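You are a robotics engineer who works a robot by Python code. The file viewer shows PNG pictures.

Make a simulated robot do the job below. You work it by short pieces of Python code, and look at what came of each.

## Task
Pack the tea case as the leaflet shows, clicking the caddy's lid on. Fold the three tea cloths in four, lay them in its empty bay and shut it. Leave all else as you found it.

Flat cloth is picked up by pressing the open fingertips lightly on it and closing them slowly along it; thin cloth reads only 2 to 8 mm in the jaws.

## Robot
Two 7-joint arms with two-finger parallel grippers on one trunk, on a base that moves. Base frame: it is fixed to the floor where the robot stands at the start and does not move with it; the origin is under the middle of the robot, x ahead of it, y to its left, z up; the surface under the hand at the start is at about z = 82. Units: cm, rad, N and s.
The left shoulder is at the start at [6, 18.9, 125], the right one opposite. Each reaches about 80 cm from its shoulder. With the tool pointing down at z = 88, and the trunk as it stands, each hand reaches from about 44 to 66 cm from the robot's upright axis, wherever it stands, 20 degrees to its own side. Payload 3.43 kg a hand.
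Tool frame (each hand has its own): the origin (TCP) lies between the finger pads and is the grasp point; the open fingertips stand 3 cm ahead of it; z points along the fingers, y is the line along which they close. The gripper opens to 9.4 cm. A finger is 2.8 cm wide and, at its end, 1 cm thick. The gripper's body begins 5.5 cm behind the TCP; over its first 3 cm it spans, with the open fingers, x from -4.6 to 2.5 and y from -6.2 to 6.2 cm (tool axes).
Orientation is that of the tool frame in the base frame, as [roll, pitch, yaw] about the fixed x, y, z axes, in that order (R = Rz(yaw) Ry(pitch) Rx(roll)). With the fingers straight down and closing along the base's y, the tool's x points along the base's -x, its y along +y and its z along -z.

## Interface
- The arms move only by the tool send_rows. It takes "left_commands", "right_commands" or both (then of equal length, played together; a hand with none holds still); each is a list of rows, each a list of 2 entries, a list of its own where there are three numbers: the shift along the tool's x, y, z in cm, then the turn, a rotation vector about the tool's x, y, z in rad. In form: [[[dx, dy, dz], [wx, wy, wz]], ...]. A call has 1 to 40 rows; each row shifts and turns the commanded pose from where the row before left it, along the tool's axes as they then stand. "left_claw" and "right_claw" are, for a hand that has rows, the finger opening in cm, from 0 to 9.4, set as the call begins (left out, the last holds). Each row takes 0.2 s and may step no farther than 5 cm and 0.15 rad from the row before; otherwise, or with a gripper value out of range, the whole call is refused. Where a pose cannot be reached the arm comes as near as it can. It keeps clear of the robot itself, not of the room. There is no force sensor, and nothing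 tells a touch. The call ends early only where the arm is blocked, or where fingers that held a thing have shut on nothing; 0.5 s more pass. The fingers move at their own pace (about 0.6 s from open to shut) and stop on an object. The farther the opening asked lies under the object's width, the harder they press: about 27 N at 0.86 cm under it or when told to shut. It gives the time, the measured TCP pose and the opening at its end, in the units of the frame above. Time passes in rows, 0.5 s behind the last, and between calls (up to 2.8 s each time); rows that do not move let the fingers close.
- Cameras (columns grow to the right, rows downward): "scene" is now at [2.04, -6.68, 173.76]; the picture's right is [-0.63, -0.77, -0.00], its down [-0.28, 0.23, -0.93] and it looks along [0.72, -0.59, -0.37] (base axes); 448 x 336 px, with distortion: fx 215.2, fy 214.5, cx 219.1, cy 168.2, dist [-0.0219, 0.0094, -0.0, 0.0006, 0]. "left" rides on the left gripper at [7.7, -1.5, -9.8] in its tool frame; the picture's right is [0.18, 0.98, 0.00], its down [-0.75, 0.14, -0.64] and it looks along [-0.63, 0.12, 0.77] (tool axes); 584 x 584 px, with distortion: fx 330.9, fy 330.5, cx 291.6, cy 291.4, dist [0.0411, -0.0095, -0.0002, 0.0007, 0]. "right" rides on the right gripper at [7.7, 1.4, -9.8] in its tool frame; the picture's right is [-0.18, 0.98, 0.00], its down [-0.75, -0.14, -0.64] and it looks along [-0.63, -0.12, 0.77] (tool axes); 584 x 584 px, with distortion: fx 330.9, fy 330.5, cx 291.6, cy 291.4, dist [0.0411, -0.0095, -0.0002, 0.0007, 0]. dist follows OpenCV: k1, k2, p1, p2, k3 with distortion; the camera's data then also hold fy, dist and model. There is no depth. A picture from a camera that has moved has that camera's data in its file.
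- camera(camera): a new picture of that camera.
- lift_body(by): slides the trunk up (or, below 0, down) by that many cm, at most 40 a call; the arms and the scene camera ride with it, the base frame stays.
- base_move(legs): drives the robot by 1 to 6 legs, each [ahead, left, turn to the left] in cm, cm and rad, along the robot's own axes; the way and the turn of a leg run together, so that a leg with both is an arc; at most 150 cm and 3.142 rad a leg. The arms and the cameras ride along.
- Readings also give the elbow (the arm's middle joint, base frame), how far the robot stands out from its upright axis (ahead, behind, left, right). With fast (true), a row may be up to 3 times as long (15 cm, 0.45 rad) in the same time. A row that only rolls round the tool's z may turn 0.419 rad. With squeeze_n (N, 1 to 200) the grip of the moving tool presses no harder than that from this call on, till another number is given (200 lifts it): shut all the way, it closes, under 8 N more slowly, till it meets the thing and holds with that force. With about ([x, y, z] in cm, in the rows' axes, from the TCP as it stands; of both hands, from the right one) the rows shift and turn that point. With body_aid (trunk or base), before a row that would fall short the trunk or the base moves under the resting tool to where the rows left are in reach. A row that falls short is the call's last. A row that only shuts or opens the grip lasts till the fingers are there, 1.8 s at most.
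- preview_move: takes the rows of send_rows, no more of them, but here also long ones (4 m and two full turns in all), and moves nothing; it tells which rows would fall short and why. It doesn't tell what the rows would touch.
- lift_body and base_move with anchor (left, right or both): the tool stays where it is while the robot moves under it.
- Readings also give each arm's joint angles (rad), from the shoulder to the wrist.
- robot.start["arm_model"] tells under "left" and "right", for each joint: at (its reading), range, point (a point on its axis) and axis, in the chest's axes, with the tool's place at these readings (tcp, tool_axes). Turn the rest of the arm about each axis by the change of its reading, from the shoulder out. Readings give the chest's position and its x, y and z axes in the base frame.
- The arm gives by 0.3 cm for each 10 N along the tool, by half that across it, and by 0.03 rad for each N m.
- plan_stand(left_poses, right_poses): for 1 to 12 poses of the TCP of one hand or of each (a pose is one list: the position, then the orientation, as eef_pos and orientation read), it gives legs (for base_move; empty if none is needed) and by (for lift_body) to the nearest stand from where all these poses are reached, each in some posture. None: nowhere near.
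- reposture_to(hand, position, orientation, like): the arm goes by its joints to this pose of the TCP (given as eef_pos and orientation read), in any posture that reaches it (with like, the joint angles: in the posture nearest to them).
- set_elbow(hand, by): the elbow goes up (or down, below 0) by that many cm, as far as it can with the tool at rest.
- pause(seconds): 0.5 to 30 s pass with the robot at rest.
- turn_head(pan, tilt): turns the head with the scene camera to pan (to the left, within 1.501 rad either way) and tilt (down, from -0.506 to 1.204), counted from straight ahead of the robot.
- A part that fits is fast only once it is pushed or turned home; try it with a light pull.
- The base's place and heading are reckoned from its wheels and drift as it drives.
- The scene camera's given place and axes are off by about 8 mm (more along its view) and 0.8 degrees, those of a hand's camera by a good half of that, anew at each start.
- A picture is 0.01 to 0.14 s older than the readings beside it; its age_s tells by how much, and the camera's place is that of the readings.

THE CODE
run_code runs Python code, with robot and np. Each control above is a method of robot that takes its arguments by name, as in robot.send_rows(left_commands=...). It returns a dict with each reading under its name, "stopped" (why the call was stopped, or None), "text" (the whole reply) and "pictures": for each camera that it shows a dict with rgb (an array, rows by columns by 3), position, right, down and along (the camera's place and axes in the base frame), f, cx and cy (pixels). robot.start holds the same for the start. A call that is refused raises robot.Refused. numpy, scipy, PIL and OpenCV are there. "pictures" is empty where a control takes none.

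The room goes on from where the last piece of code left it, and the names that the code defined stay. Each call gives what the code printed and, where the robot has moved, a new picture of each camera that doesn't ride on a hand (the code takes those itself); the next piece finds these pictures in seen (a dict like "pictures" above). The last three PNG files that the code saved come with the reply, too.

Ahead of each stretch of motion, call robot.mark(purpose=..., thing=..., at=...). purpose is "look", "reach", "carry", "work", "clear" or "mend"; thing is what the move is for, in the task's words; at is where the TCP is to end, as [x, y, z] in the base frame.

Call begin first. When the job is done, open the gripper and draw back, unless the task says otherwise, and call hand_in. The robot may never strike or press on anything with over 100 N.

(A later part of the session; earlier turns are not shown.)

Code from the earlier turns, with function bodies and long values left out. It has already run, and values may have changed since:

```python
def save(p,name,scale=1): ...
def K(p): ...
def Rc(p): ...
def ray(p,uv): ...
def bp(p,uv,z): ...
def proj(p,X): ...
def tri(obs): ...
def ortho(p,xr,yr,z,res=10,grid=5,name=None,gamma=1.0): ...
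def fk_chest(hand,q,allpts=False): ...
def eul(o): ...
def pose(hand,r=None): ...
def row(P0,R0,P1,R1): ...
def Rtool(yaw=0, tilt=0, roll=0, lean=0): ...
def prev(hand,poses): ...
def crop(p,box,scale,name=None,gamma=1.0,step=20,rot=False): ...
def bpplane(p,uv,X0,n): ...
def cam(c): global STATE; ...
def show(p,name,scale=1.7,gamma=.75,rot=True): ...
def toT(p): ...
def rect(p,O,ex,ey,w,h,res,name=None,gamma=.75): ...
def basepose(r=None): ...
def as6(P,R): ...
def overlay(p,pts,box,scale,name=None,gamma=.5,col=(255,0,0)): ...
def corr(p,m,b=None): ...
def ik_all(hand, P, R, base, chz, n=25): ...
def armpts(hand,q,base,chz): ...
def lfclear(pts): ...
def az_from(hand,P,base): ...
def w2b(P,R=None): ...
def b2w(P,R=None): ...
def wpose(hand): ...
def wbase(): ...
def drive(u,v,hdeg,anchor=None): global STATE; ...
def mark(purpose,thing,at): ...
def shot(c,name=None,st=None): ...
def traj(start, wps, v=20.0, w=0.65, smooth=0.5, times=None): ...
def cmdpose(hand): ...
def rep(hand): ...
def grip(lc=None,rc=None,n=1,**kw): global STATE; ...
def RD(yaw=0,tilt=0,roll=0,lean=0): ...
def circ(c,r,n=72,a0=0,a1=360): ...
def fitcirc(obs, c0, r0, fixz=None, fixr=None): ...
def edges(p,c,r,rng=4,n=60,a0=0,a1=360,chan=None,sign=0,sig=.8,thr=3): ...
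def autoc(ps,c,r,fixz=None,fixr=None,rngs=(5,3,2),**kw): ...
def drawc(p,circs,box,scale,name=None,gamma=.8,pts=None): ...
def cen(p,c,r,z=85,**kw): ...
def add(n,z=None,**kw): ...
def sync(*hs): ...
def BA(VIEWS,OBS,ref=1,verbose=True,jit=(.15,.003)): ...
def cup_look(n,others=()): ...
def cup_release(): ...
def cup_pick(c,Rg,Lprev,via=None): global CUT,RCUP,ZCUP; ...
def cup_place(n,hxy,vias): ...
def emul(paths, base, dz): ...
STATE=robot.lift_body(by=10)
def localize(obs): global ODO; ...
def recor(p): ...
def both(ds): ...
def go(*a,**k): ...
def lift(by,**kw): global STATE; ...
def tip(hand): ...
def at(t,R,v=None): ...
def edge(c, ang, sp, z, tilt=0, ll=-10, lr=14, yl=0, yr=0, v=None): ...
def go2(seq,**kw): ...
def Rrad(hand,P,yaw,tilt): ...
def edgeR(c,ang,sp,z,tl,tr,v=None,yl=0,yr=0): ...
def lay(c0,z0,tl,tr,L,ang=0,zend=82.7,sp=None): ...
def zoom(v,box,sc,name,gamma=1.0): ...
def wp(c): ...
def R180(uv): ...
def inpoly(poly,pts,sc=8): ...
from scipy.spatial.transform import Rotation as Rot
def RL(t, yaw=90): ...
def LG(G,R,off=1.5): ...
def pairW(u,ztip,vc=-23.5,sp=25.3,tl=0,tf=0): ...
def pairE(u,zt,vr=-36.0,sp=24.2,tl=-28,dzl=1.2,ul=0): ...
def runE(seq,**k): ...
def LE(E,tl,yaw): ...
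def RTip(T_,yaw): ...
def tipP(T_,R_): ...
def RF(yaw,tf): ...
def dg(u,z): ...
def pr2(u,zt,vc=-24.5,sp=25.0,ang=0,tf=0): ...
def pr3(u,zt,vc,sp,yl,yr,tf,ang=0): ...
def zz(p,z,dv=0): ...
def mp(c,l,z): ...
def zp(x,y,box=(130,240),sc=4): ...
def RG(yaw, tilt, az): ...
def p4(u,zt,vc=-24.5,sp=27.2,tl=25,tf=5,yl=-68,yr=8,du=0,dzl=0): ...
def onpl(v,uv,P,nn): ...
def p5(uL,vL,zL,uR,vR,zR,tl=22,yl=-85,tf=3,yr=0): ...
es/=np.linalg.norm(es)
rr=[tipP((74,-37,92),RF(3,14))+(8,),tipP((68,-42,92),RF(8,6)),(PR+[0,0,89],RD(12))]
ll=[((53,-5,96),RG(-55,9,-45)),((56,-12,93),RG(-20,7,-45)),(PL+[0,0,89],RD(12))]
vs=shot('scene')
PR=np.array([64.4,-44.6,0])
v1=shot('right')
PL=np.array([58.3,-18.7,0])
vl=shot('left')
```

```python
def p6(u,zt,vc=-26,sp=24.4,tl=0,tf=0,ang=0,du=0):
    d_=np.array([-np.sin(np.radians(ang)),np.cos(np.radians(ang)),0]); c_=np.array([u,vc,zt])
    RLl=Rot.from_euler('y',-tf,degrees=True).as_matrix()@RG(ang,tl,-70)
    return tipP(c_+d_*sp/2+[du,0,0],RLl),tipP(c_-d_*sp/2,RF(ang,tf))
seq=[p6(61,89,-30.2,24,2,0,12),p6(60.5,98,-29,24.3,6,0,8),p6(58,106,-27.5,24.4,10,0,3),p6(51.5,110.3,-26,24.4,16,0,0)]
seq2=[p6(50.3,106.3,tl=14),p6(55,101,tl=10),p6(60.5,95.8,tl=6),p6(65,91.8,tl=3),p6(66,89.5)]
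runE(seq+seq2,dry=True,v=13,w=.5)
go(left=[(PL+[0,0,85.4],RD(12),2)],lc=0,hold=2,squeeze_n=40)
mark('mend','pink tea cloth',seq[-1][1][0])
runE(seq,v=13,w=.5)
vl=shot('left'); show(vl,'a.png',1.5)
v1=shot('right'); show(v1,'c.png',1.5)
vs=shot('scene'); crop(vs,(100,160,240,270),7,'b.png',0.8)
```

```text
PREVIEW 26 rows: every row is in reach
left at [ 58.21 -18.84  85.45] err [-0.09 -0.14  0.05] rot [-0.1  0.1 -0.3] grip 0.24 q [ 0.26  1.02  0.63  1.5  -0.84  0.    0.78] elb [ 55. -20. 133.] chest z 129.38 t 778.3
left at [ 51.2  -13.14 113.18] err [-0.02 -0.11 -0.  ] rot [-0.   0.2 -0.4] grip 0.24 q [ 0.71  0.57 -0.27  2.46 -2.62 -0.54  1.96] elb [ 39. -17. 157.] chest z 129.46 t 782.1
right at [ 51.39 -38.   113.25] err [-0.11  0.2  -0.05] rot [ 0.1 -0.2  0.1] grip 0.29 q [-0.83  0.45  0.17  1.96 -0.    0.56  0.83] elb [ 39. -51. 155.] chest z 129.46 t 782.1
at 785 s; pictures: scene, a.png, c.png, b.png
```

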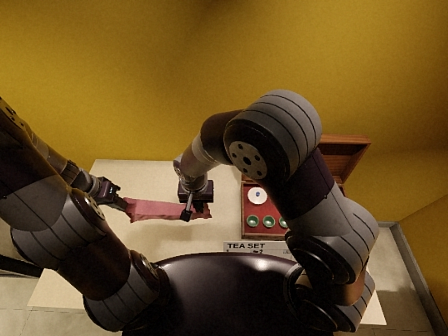

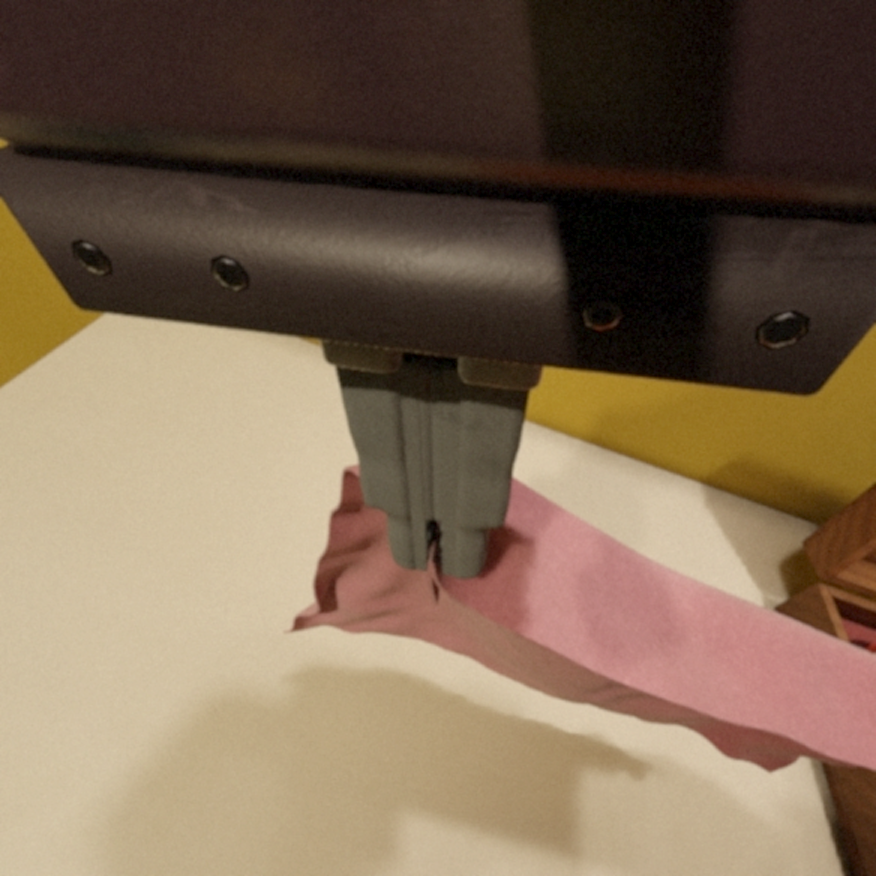

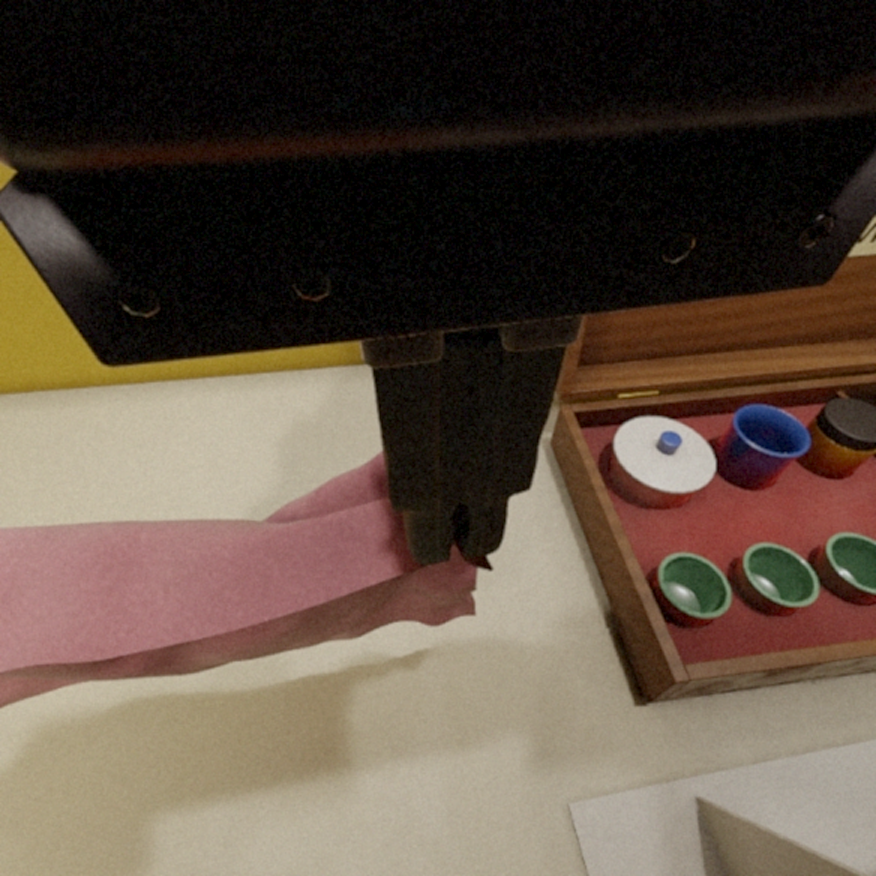

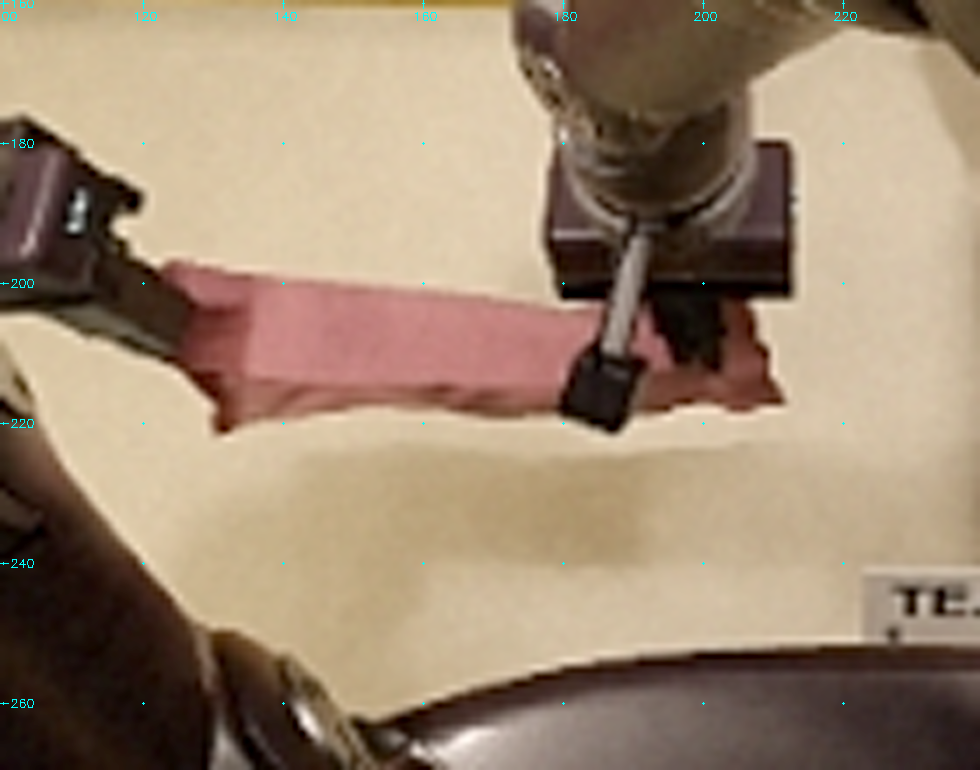

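```python
print(tri([(vl,R180((292/1.5,630/1.5))),(vs,(130.7,221.3))]))
print(tri([(v1,R180((475/1.5,612/1.5))),(vs,(211.5,217))]))
print(tri([(vl,R180((775/1.5,770/1.5))),(vs,(211.5,217))]))
```

```text
(array([53.77561514, -9.54300381, 92.83748368]), [5.467611633930191, 1.0716927539432044])
(array([ 56.44741282, -41.06933512,  89.09165158]), [1.829824523624572, 0.4336742359496013])
(array([ 55.41067588, -41.2165393 ,  91.26413101]), [3.6702619631975972, 0.7836912414372413])
at 785 s; pictures: none, as the robot has not moved
```

```python
seq2=[p6(48.5,103.6,tl=14),p6(53,99.2,tl=10),p6(58,94.5,tl=6),p6(62,91,tl=3),p6(64,89,tl=0)]
mark('work','pink tea cloth',seq2[-1][1][0])
runE(seq2,v=10,w=.5)
vl=shot('left'); show(vl,'a.png',1.5)
v1=shot('right'); show(v1,'c.png',1.5)
vs=shot('scene'); ortho(vs,(46,74),(-46,-6),82.3,res=24,grid=2,name='b.png',gamma=0.8)
```

```text
PREVIEW 17 rows: left hand would fall short: row 16 (row 16: joint 5 at its end (1 is at the shoulder); short by 1.3 cm and 0.035 rad; another posture of the arm reaches the last pose; with body_aid the robot looks for a place from which the rows are in reach)
Traceback (most recent call last):
  File "code280", line 3, in <module>
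    runE(seq2,v=10,w=.5)
    ~~~~^^^^^^^^^^^^^^^^
  File "code139", line 1, in runE
    def runE(seq,**k): return go(left=[q[0] for q in seq],right=[q[1] for q in seq],**k)
                              ~~^^^^^^^^^^^^^^^^^^^^^^^^^^^^^^^^^^^^^^^^^^^^^^^^^^^^^^^^
  File "code81", line 5, in go
    if not ok and not k.get('dry'): raise Exception('move not completed')
                                    ^^^^^^^^^^^^^^^^^^^^^^^^^^^^^^^^^^^^^
Exception: move not completed
at 785 s; pictures: scene
```

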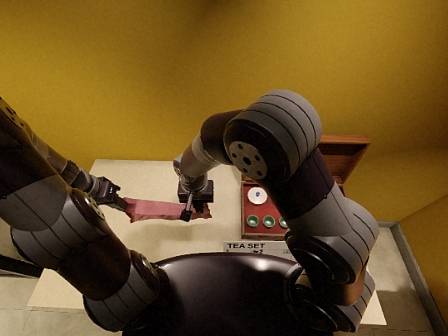

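```python
for tl_,tf_ in [(8,3),(10,4),(6,5)]:
    seq2=[p6(48.5,103.6,tl=14),p6(53,99.2,tl=12,tf=2),p6(58,94.5,tl=tl_+1,tf=tf_),p6(62,91,tl=tl_,tf=tf_),p6(64,89,tl=tl_,tf=tf_)]
    seq3=[p6(60,86,tl=tl_,tf=tf_),p6(55.5,83.3,tl=tl_-2,tf=1)]
    print(tl_,tf_,end=' ');runE(seq2+seq3,dry=True,v=10,w=.5)
```

```text
8 3 PREVIEW 22 rows: every row is in reach
10 4 PREVIEW 22 rows: every row is in reach
6 5 PREVIEW 22 rows: every row is in reach
at 785 s; pictures: scene
```

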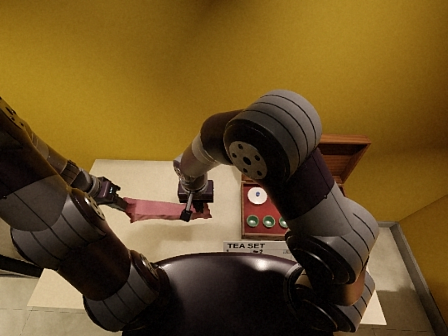

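```python
tl_,tf_=7,3
seq2=[p6(48.5,103.6,tl=14),p6(53,99.2,tl=12,tf=2),p6(58,94.5,tl=tl_+1,tf=tf_),p6(62,91,tl=tl_,tf=tf_),p6(64,89,tl=tl_,tf=tf_)]
mark('work','pink tea cloth',seq2[-1][1][0])
runE(seq2,v=10,w=.5)
vl=shot('left'); show(vl,'a.png',1.5)
v1=shot('right'); show(v1,'c.png',1.5)
vs=shot('scene'); ortho(vs,(46,74),(-46,-6),82.3,res=24,grid=2,name='b.png',gamma=0.8)
```

```text
left at [ 63.71 -13.64  92.01] err [-0.01 -0.18  0.04] rot [-0.2  0.1 -0.5] grip 0.24 q [ 0.43  1.27 -0.19  1.9  -2.26 -0.19  1.83] elb [ 55. -15. 139.] chest z 129.45 t 788.5
right at [ 63.77 -38.08  91.94] err [-0.07  0.12 -0.06] rot [ 0.2  0.  -0.1] grip 0.29 q [-0.64  1.15  0.22  1.37 -0.08  0.37  0.72] elb [ 51. -47. 136.] chest z 129.45 t 788.5
at 789 s; pictures: scene, a.png, c.png, b.png
```

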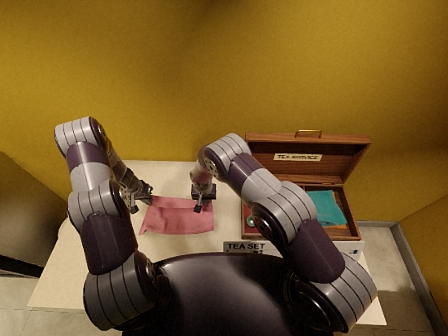

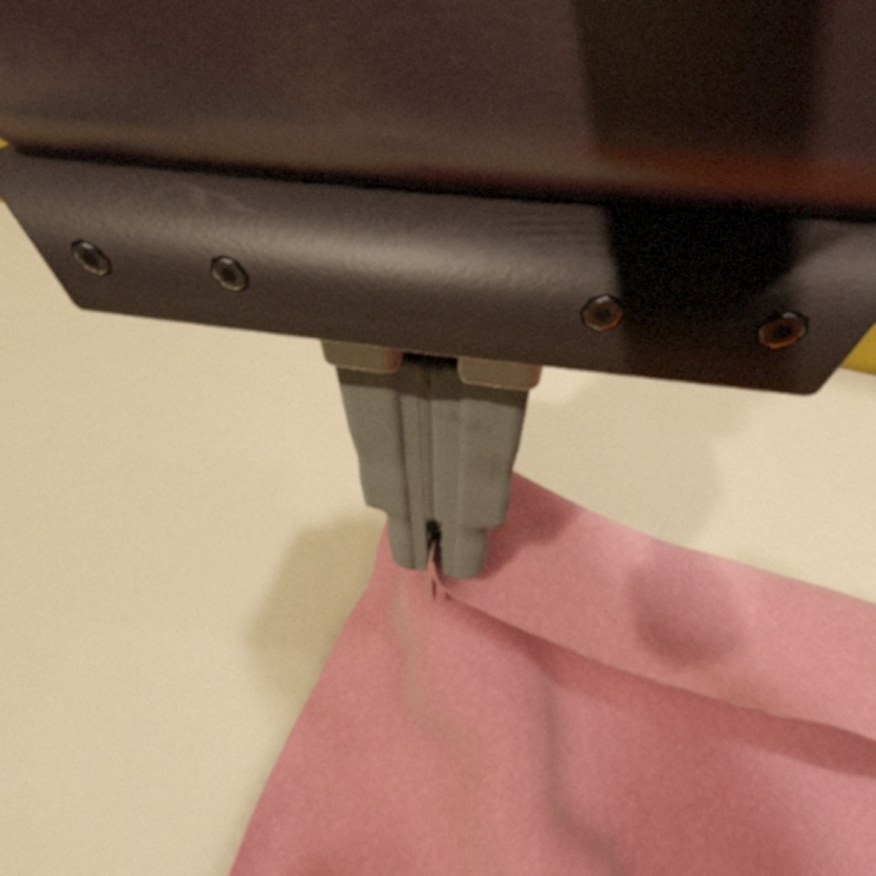

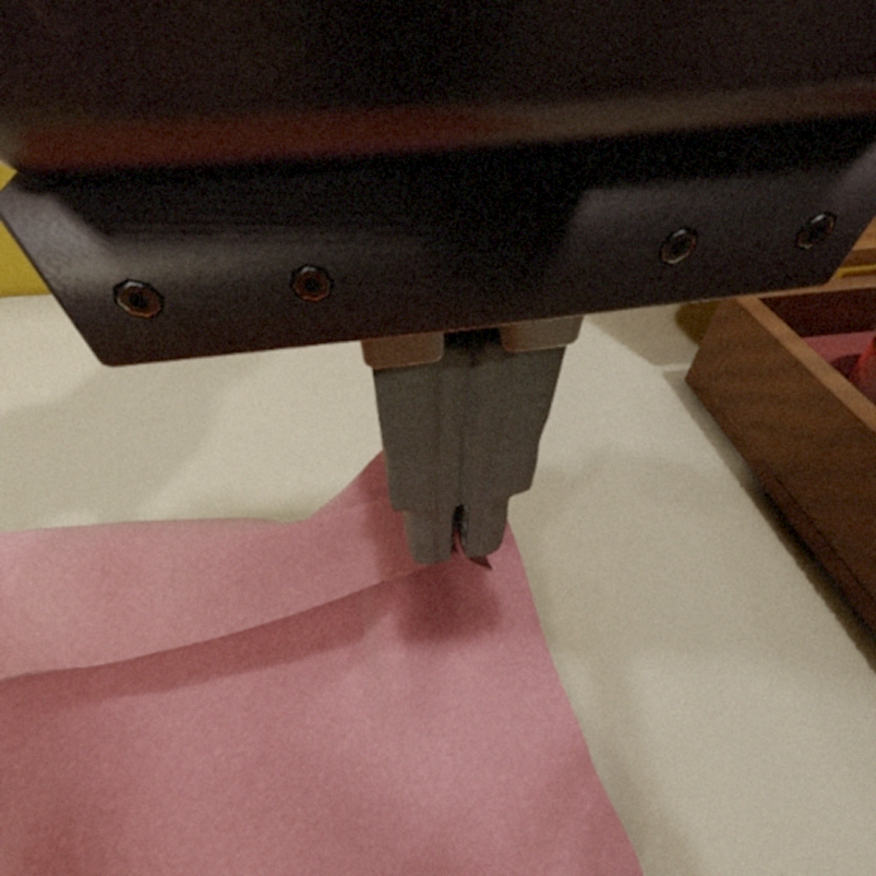

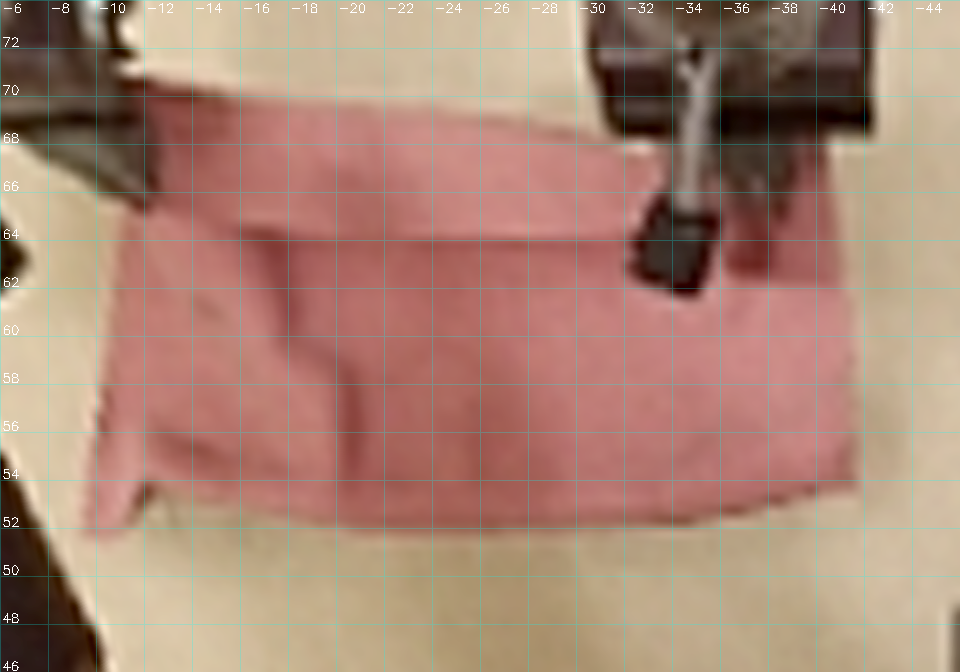

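```python
crop(vs,(132,205,172,245),22,'a.png',0.9,step=5); crop(vs,(185,205,225,245),22,'b.png',0.9,step=5)
```

```text
at 789 s; pictures: a.png, b.png
```

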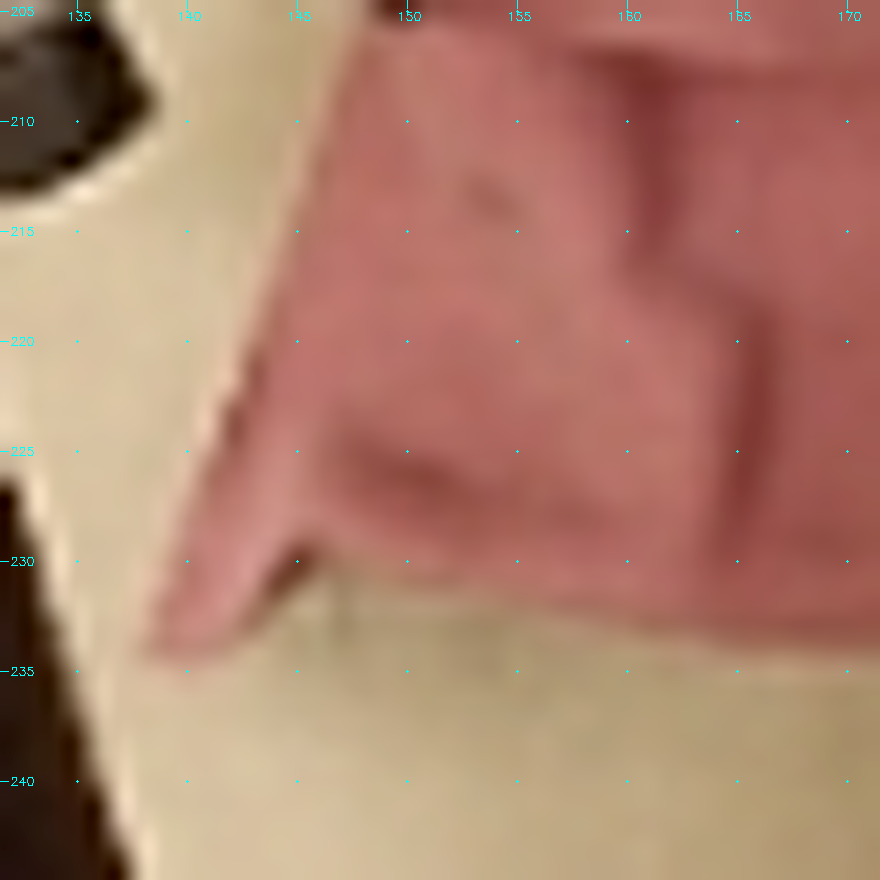

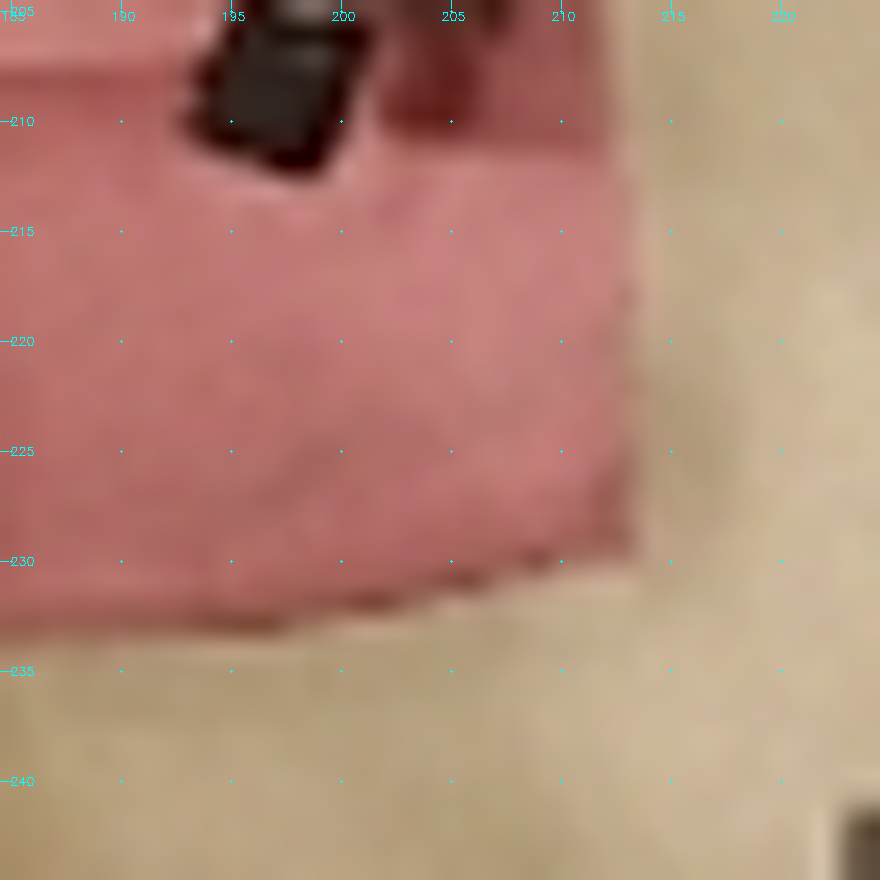

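```python
seq2=[p6(68,91,tl=7,tf=6),p6(72.5,90.3,tl=7,tf=10)]
mark('work','pink tea cloth',seq2[-1][1][0])
runE(seq2,v=8,w=.5)
vs=shot('scene'); ortho(vs,(48,78),(-46,-6),82.3,res=24,grid=2,name='b.png',gamma=0.8)
vl=shot('left'); show(vl,'a.png',1.5)
v1=shot('right'); show(v1,'c.png',1.5)
```

```text
left at [ 71.89 -13.62  93.15] err [ 0.03 -0.16 -0.06] rot [-0.3  0.2 -0.2] grip 0.24 q [ 0.37  1.33 -0.23  1.69 -2.36 -0.27  2.01] elb [ 56. -16. 138.] chest z 129.45 t 790.6
right at [ 71.93 -38.03  93.19] err [-0.05  0.17 -0.06] rot [-0.2 -0.   0.2] grip 0.29 q [-0.58  1.25  0.13  1.16 -0.22  0.46  0.77] elb [ 53. -48. 134.] chest z 129.45 t 790.6
at 791 s; pictures: scene, b.png, a.png, c.png
```

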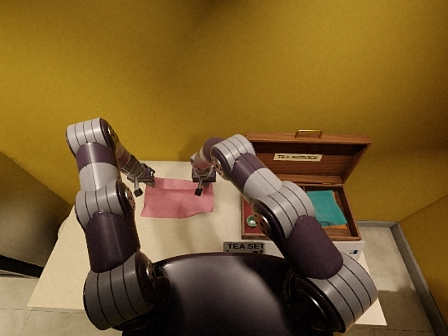

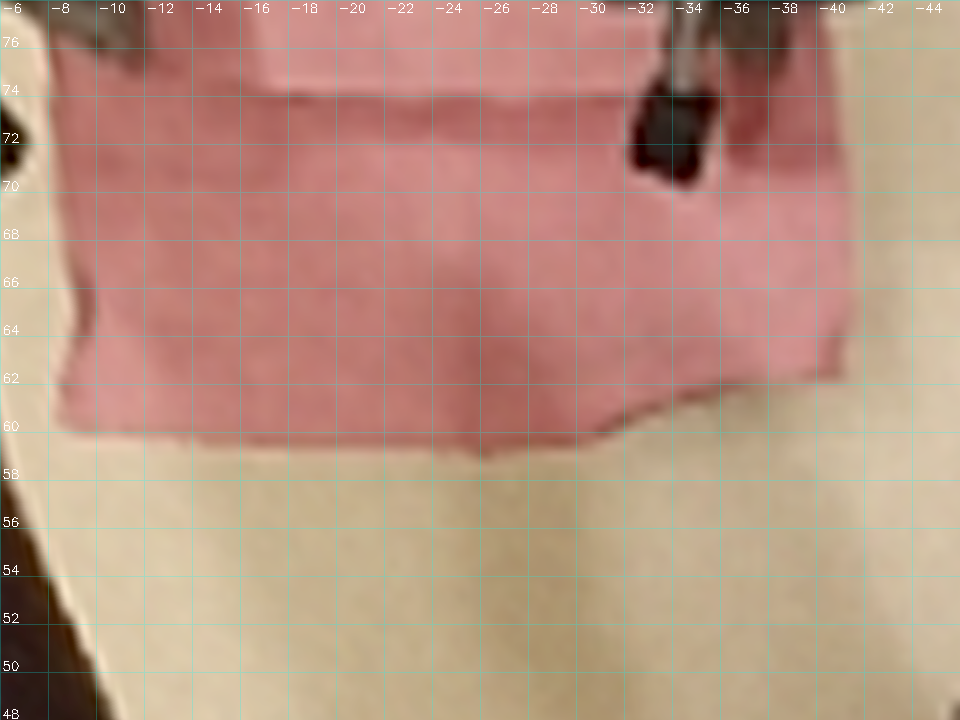

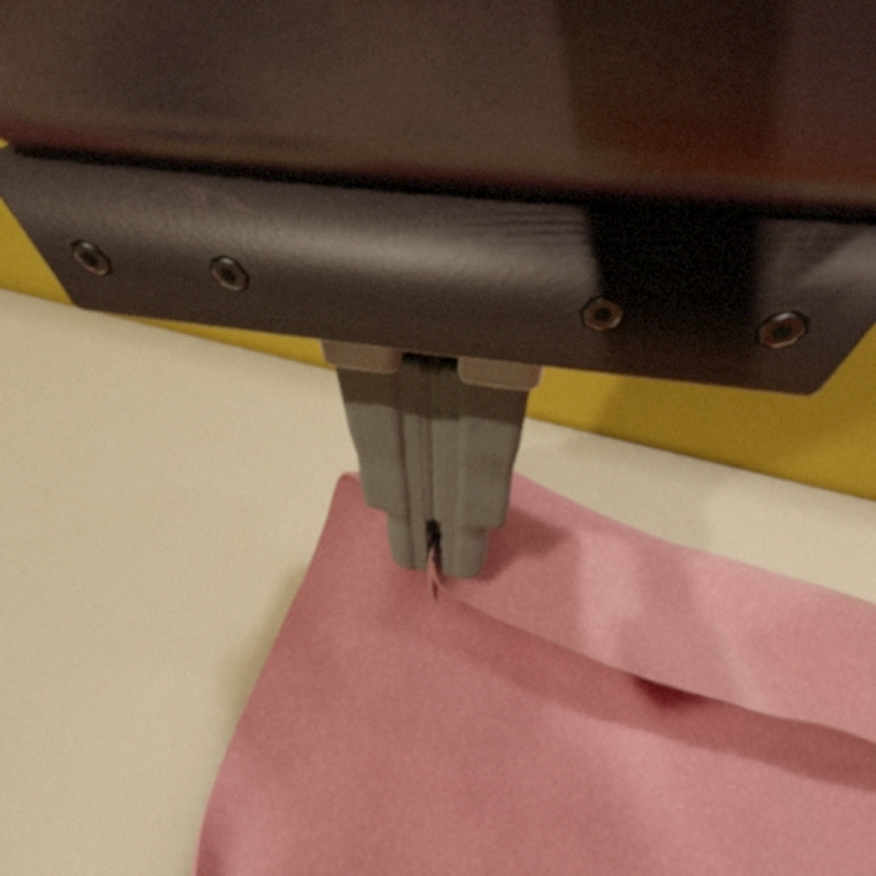

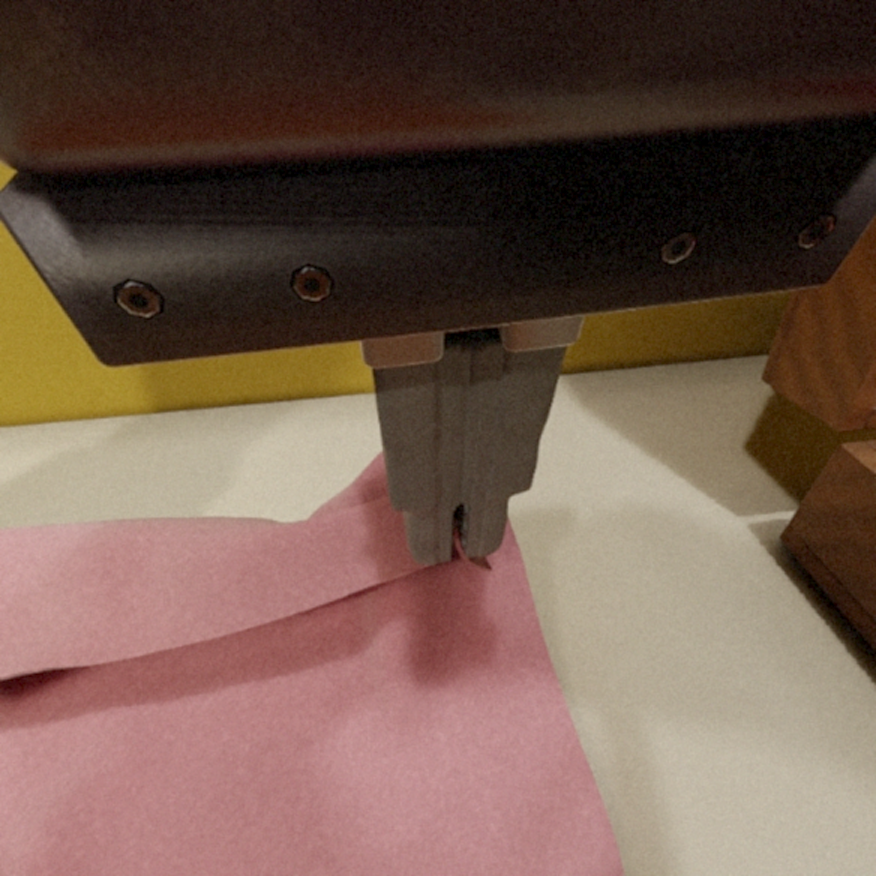

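```python
seq=[p6(67,98,tl=9,tf=4),p6(59,106.5,tl=13,tf=-2),p6(48.5,108.8,tl=18,tf=-10)]
seq2=[p6(49,105,tl=17,tf=-10),p6(54,104.3,tl=14,tf=-8),p6(58,100,tl=11,tf=-4),p6(62,95,tl=8,tf=0),p6(65,91,tl=7,tf=3)]
runE(seq+seq2,dry=True,v=12,w=.5)
```

```text
PREVIEW 27 rows: every row is in reach
at 791 s; pictures: scene
```

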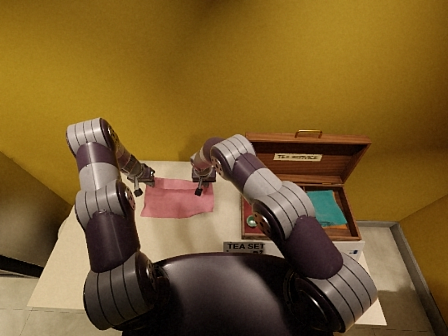

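```python
mark('mend','pink tea cloth',seq[-1][1][0])
runE(seq,v=12,w=.5)
vl=shot('left'); show(vl,'a.png',1.5)
v1=shot('right'); show(v1,'c.png',1.5)
vs=shot('scene'); crop(vs,(100,160,240,270),7,'b.png',0.8)
```

```text
left at [ 48.65 -12.95 111.66] err [-0.03 -0.02 -0.  ] rot [ 0.1 -0.  -0.5] grip 0.24 q [ 0.71  0.59 -0.17  2.38 -2.83 -0.6   2.16] elb [ 41. -15. 156.] chest z 129.46 t 794.3
right at [ 48.92 -38.02 111.77] err [-0.1   0.18  0.02] rot [ 0.  -0.  -0.1] grip 0.29 q [-0.81  0.48  0.24  1.89  0.2   0.67  0.65] elb [ 41. -51. 153.] chest z 129.46 t 794.3
at 796 s; pictures: scene, a.png, c.png, b.png
```

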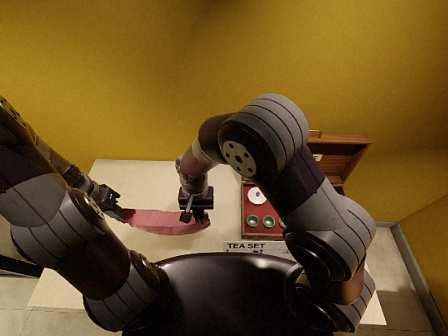

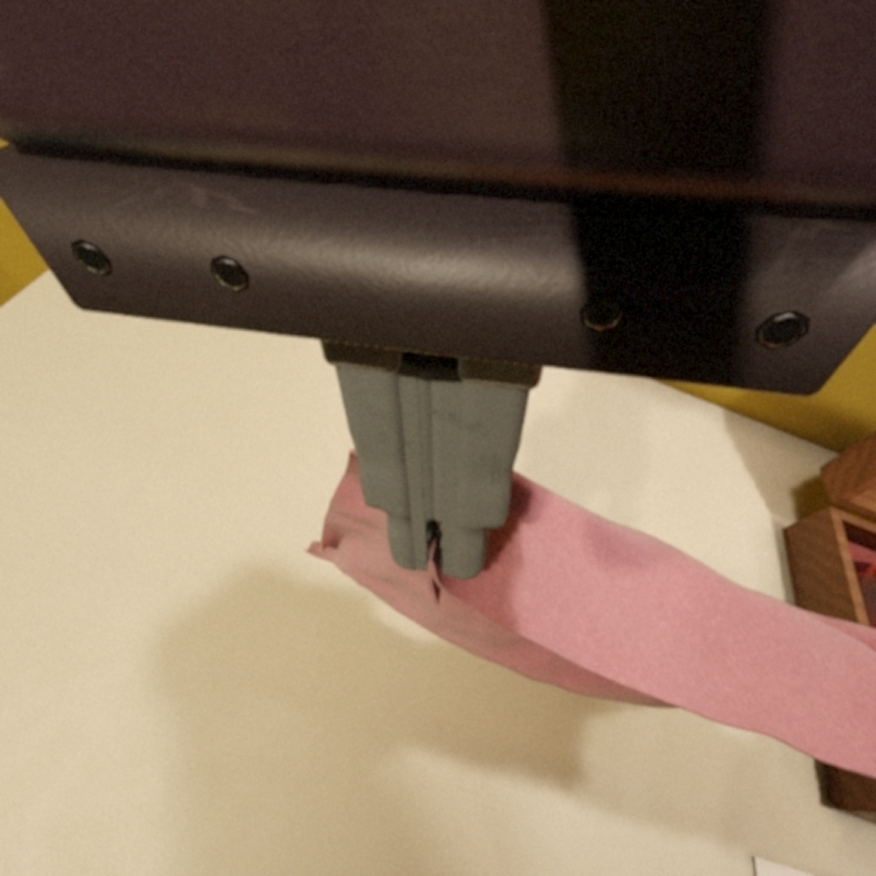

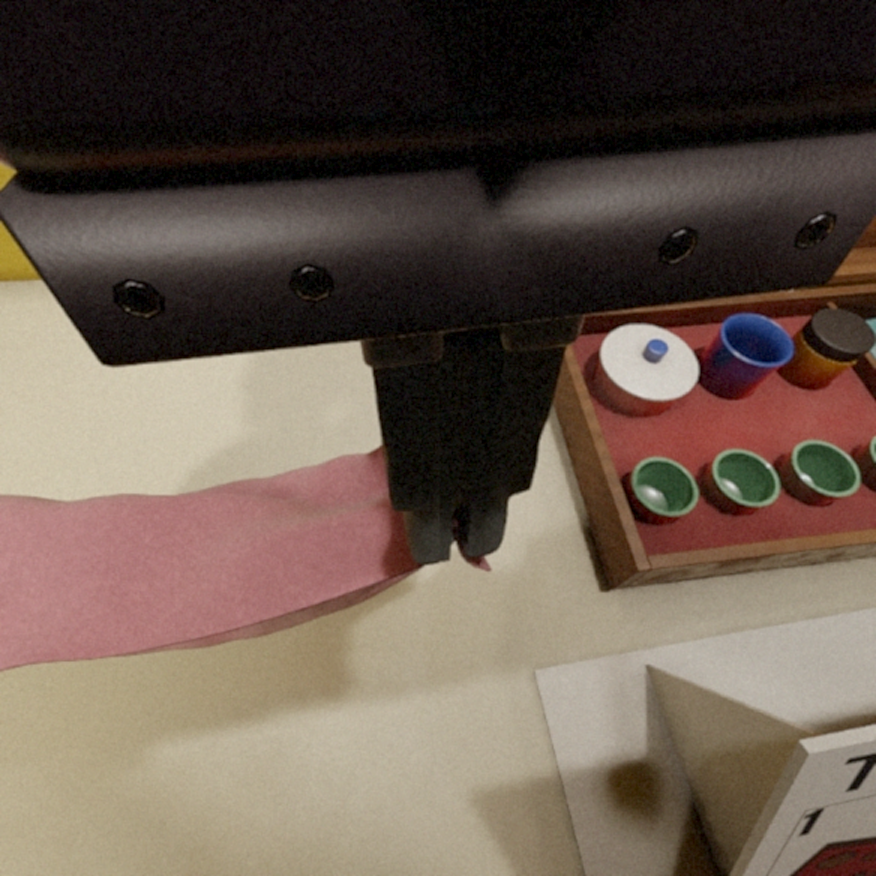

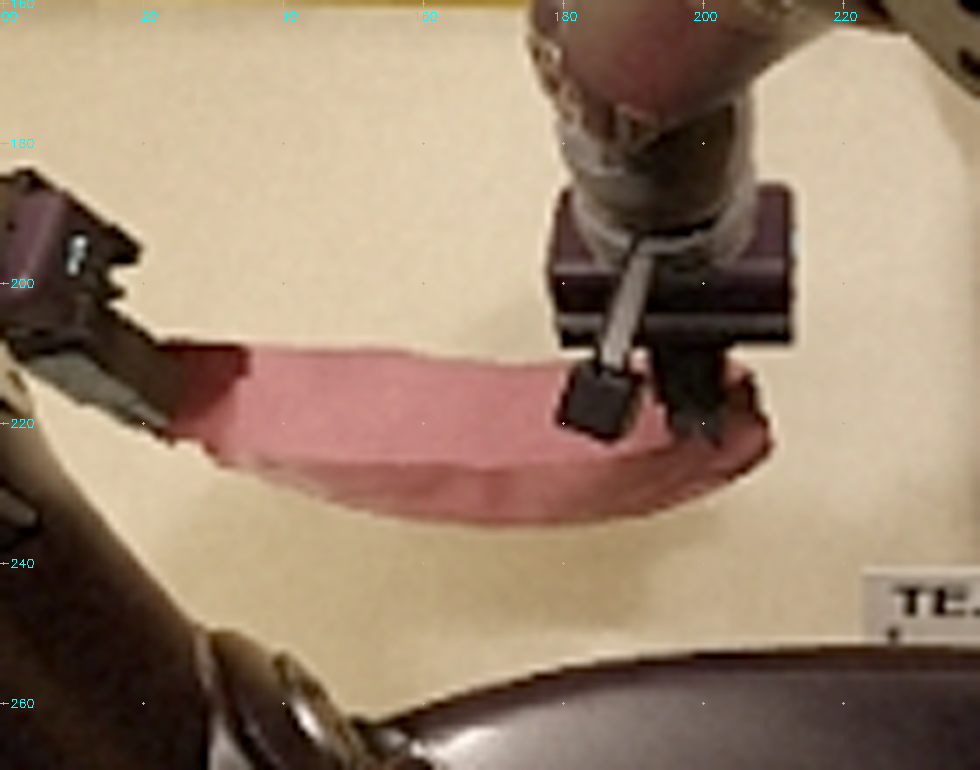

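```python
k=dict(vc=-24.5)
seq=[p6(60,108.8,tl=13,tf=-2,**k),p6(69,108,tl=10,tf=8,**k),p6(68.5,104.5,tl=10,tf=10,**k),p6(64,102.5,tl=10,tf=10,**k),p6(58,96.5,tl=9,tf=8,**k),p6(52.5,89.5,tl=8,tf=5,**k),p6(49,84.8,tl=7,tf=2,**k)]
mark('work','pink tea cloth',seq[-1][1][0])
runE(seq,v=12,w=.5)
vl=shot('left'); show(vl,'a.png',1.5)
v1=shot('right'); show(v1,'c.png',1.5)
vs=shot('scene'); ortho(vs,(44,78),(-46,-4),82.3,res=22,grid=2,name='b.png',gamma=0.8)
```

```text
left at [ 48.7  -12.02  87.73] err [-0.07 -0.07 -0.04] rot [-0.2 -0.2 -0.1] grip 0.24 q [ 0.71  0.82  0.85  1.61 -0.87 -0.19  0.14] elb [ 47. -10. 135.] chest z 129.46 t 801.2
right at [ 48.83 -36.5   87.82] err [-0.07  0.2   0.02] rot [ 0.1 -0.1  0. ] grip 0.29 q [-0.93  1.04  0.46  1.56 -0.48  0.06  1.4 ] elb [ 45. -41. 135.] chest z 129.46 t 801.2
at 801 s; pictures: scene, a.png, c.png, b.png
```

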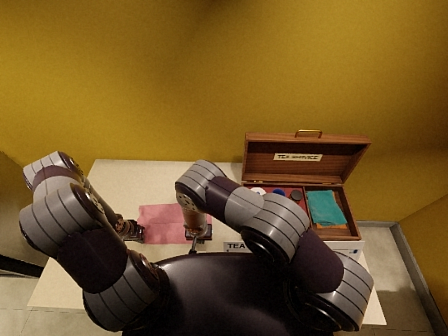

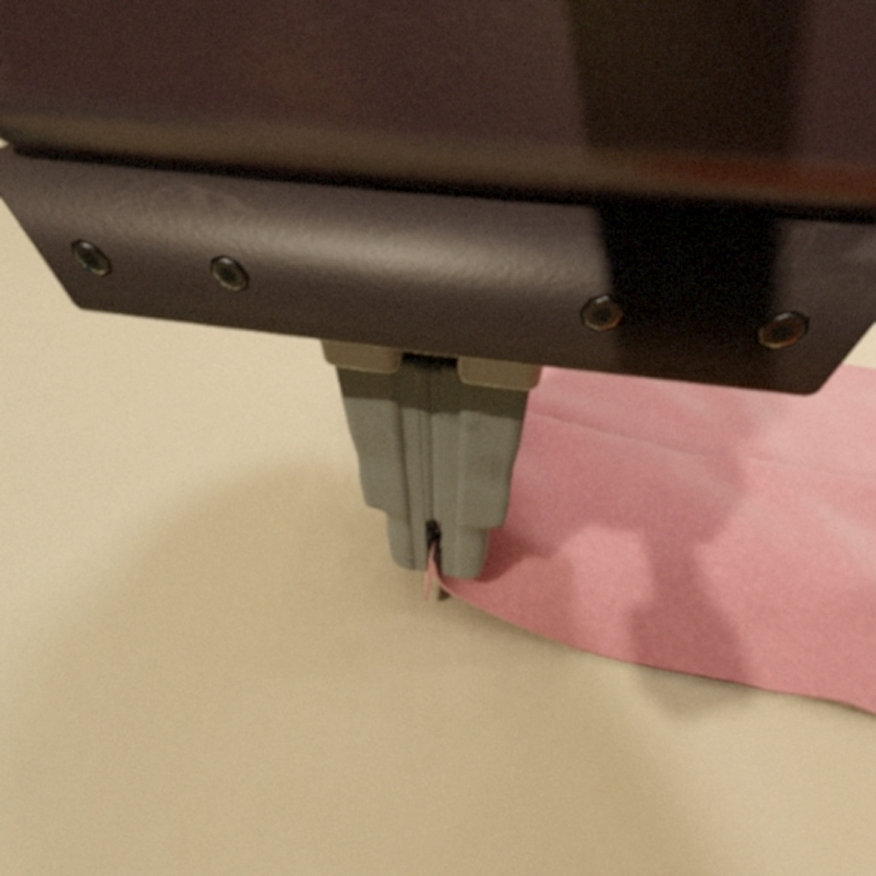

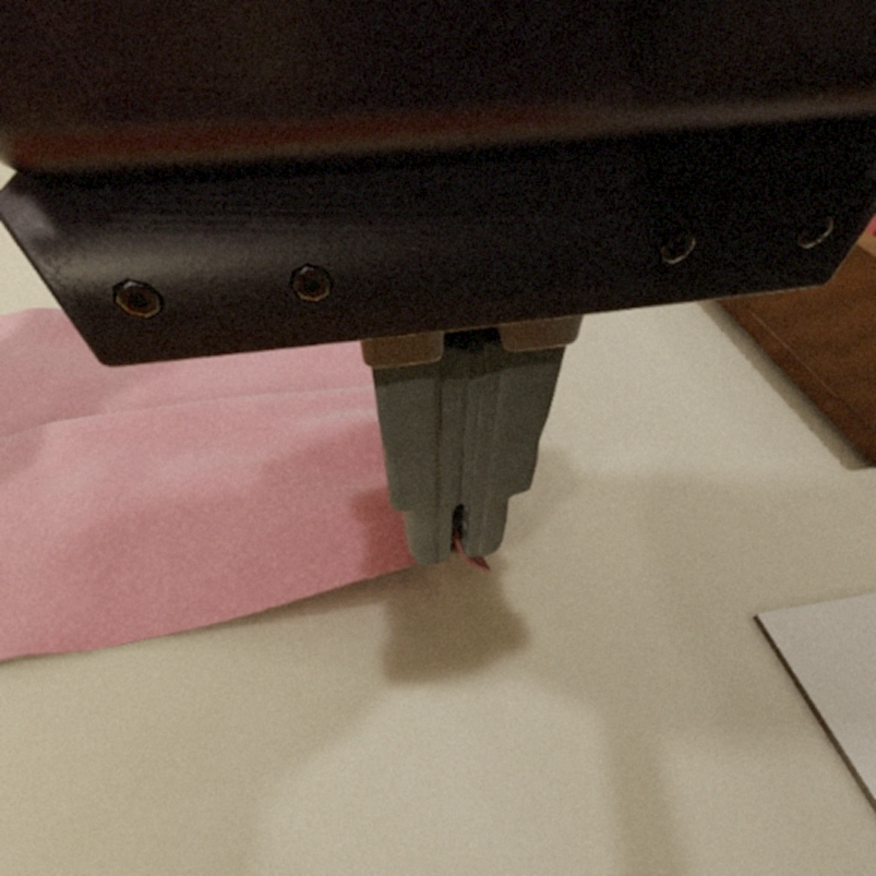

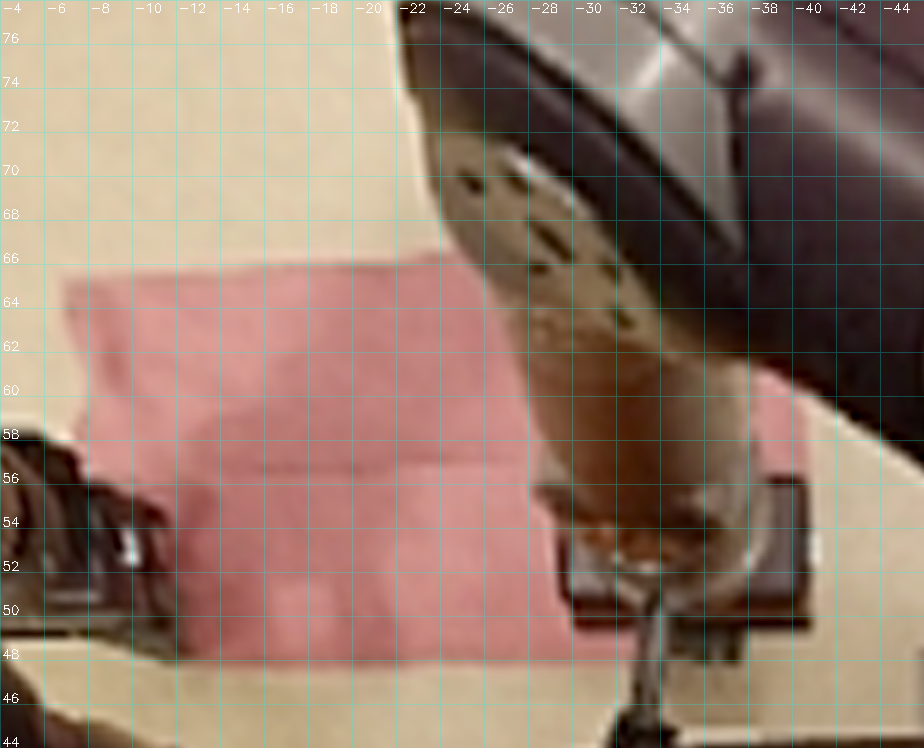

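```python
seq=[p6(52.5,90,tl=8,tf=3,**k),p6(58.5,94,tl=8,tf=3,**k),p6(64.5,93,tl=7,tf=4,**k),p6(67.5,90,tl=7,tf=6,**k)]
mark('work','pink tea cloth',seq[-1][1][0])
runE(seq,v=8,w=.5)
vl=shot('left'); show(vl,'a.png',1.5)
v1=shot('right'); show(v1,'c.png',1.5)
vs=shot('scene'); ortho(vs,(46,78),(-46,-4),82.3,res=22,grid=2,name='b.png',gamma=0.8)
```

```text
left at [ 67.06 -12.12  92.93] err [-0.   -0.16 -0.02] rot [-0.2  0.1 -0.4] grip 0.24 q [ 0.44  1.29 -0.22  1.81 -2.37 -0.24  1.94] elb [ 55. -14. 139.] chest z 129.43 t 805.3
right at [ 67.21 -36.54  93.05] err [0.02 0.16 0.07] rot [ 0.1 -0.   0.2] grip 0.29 q [-0.64  1.25  0.05  1.34 -0.15  0.42  0.77] elb [ 52. -46. 135.] chest z 129.43 t 805.3
at 805 s; pictures: scene, a.png, c.png, b.png
```

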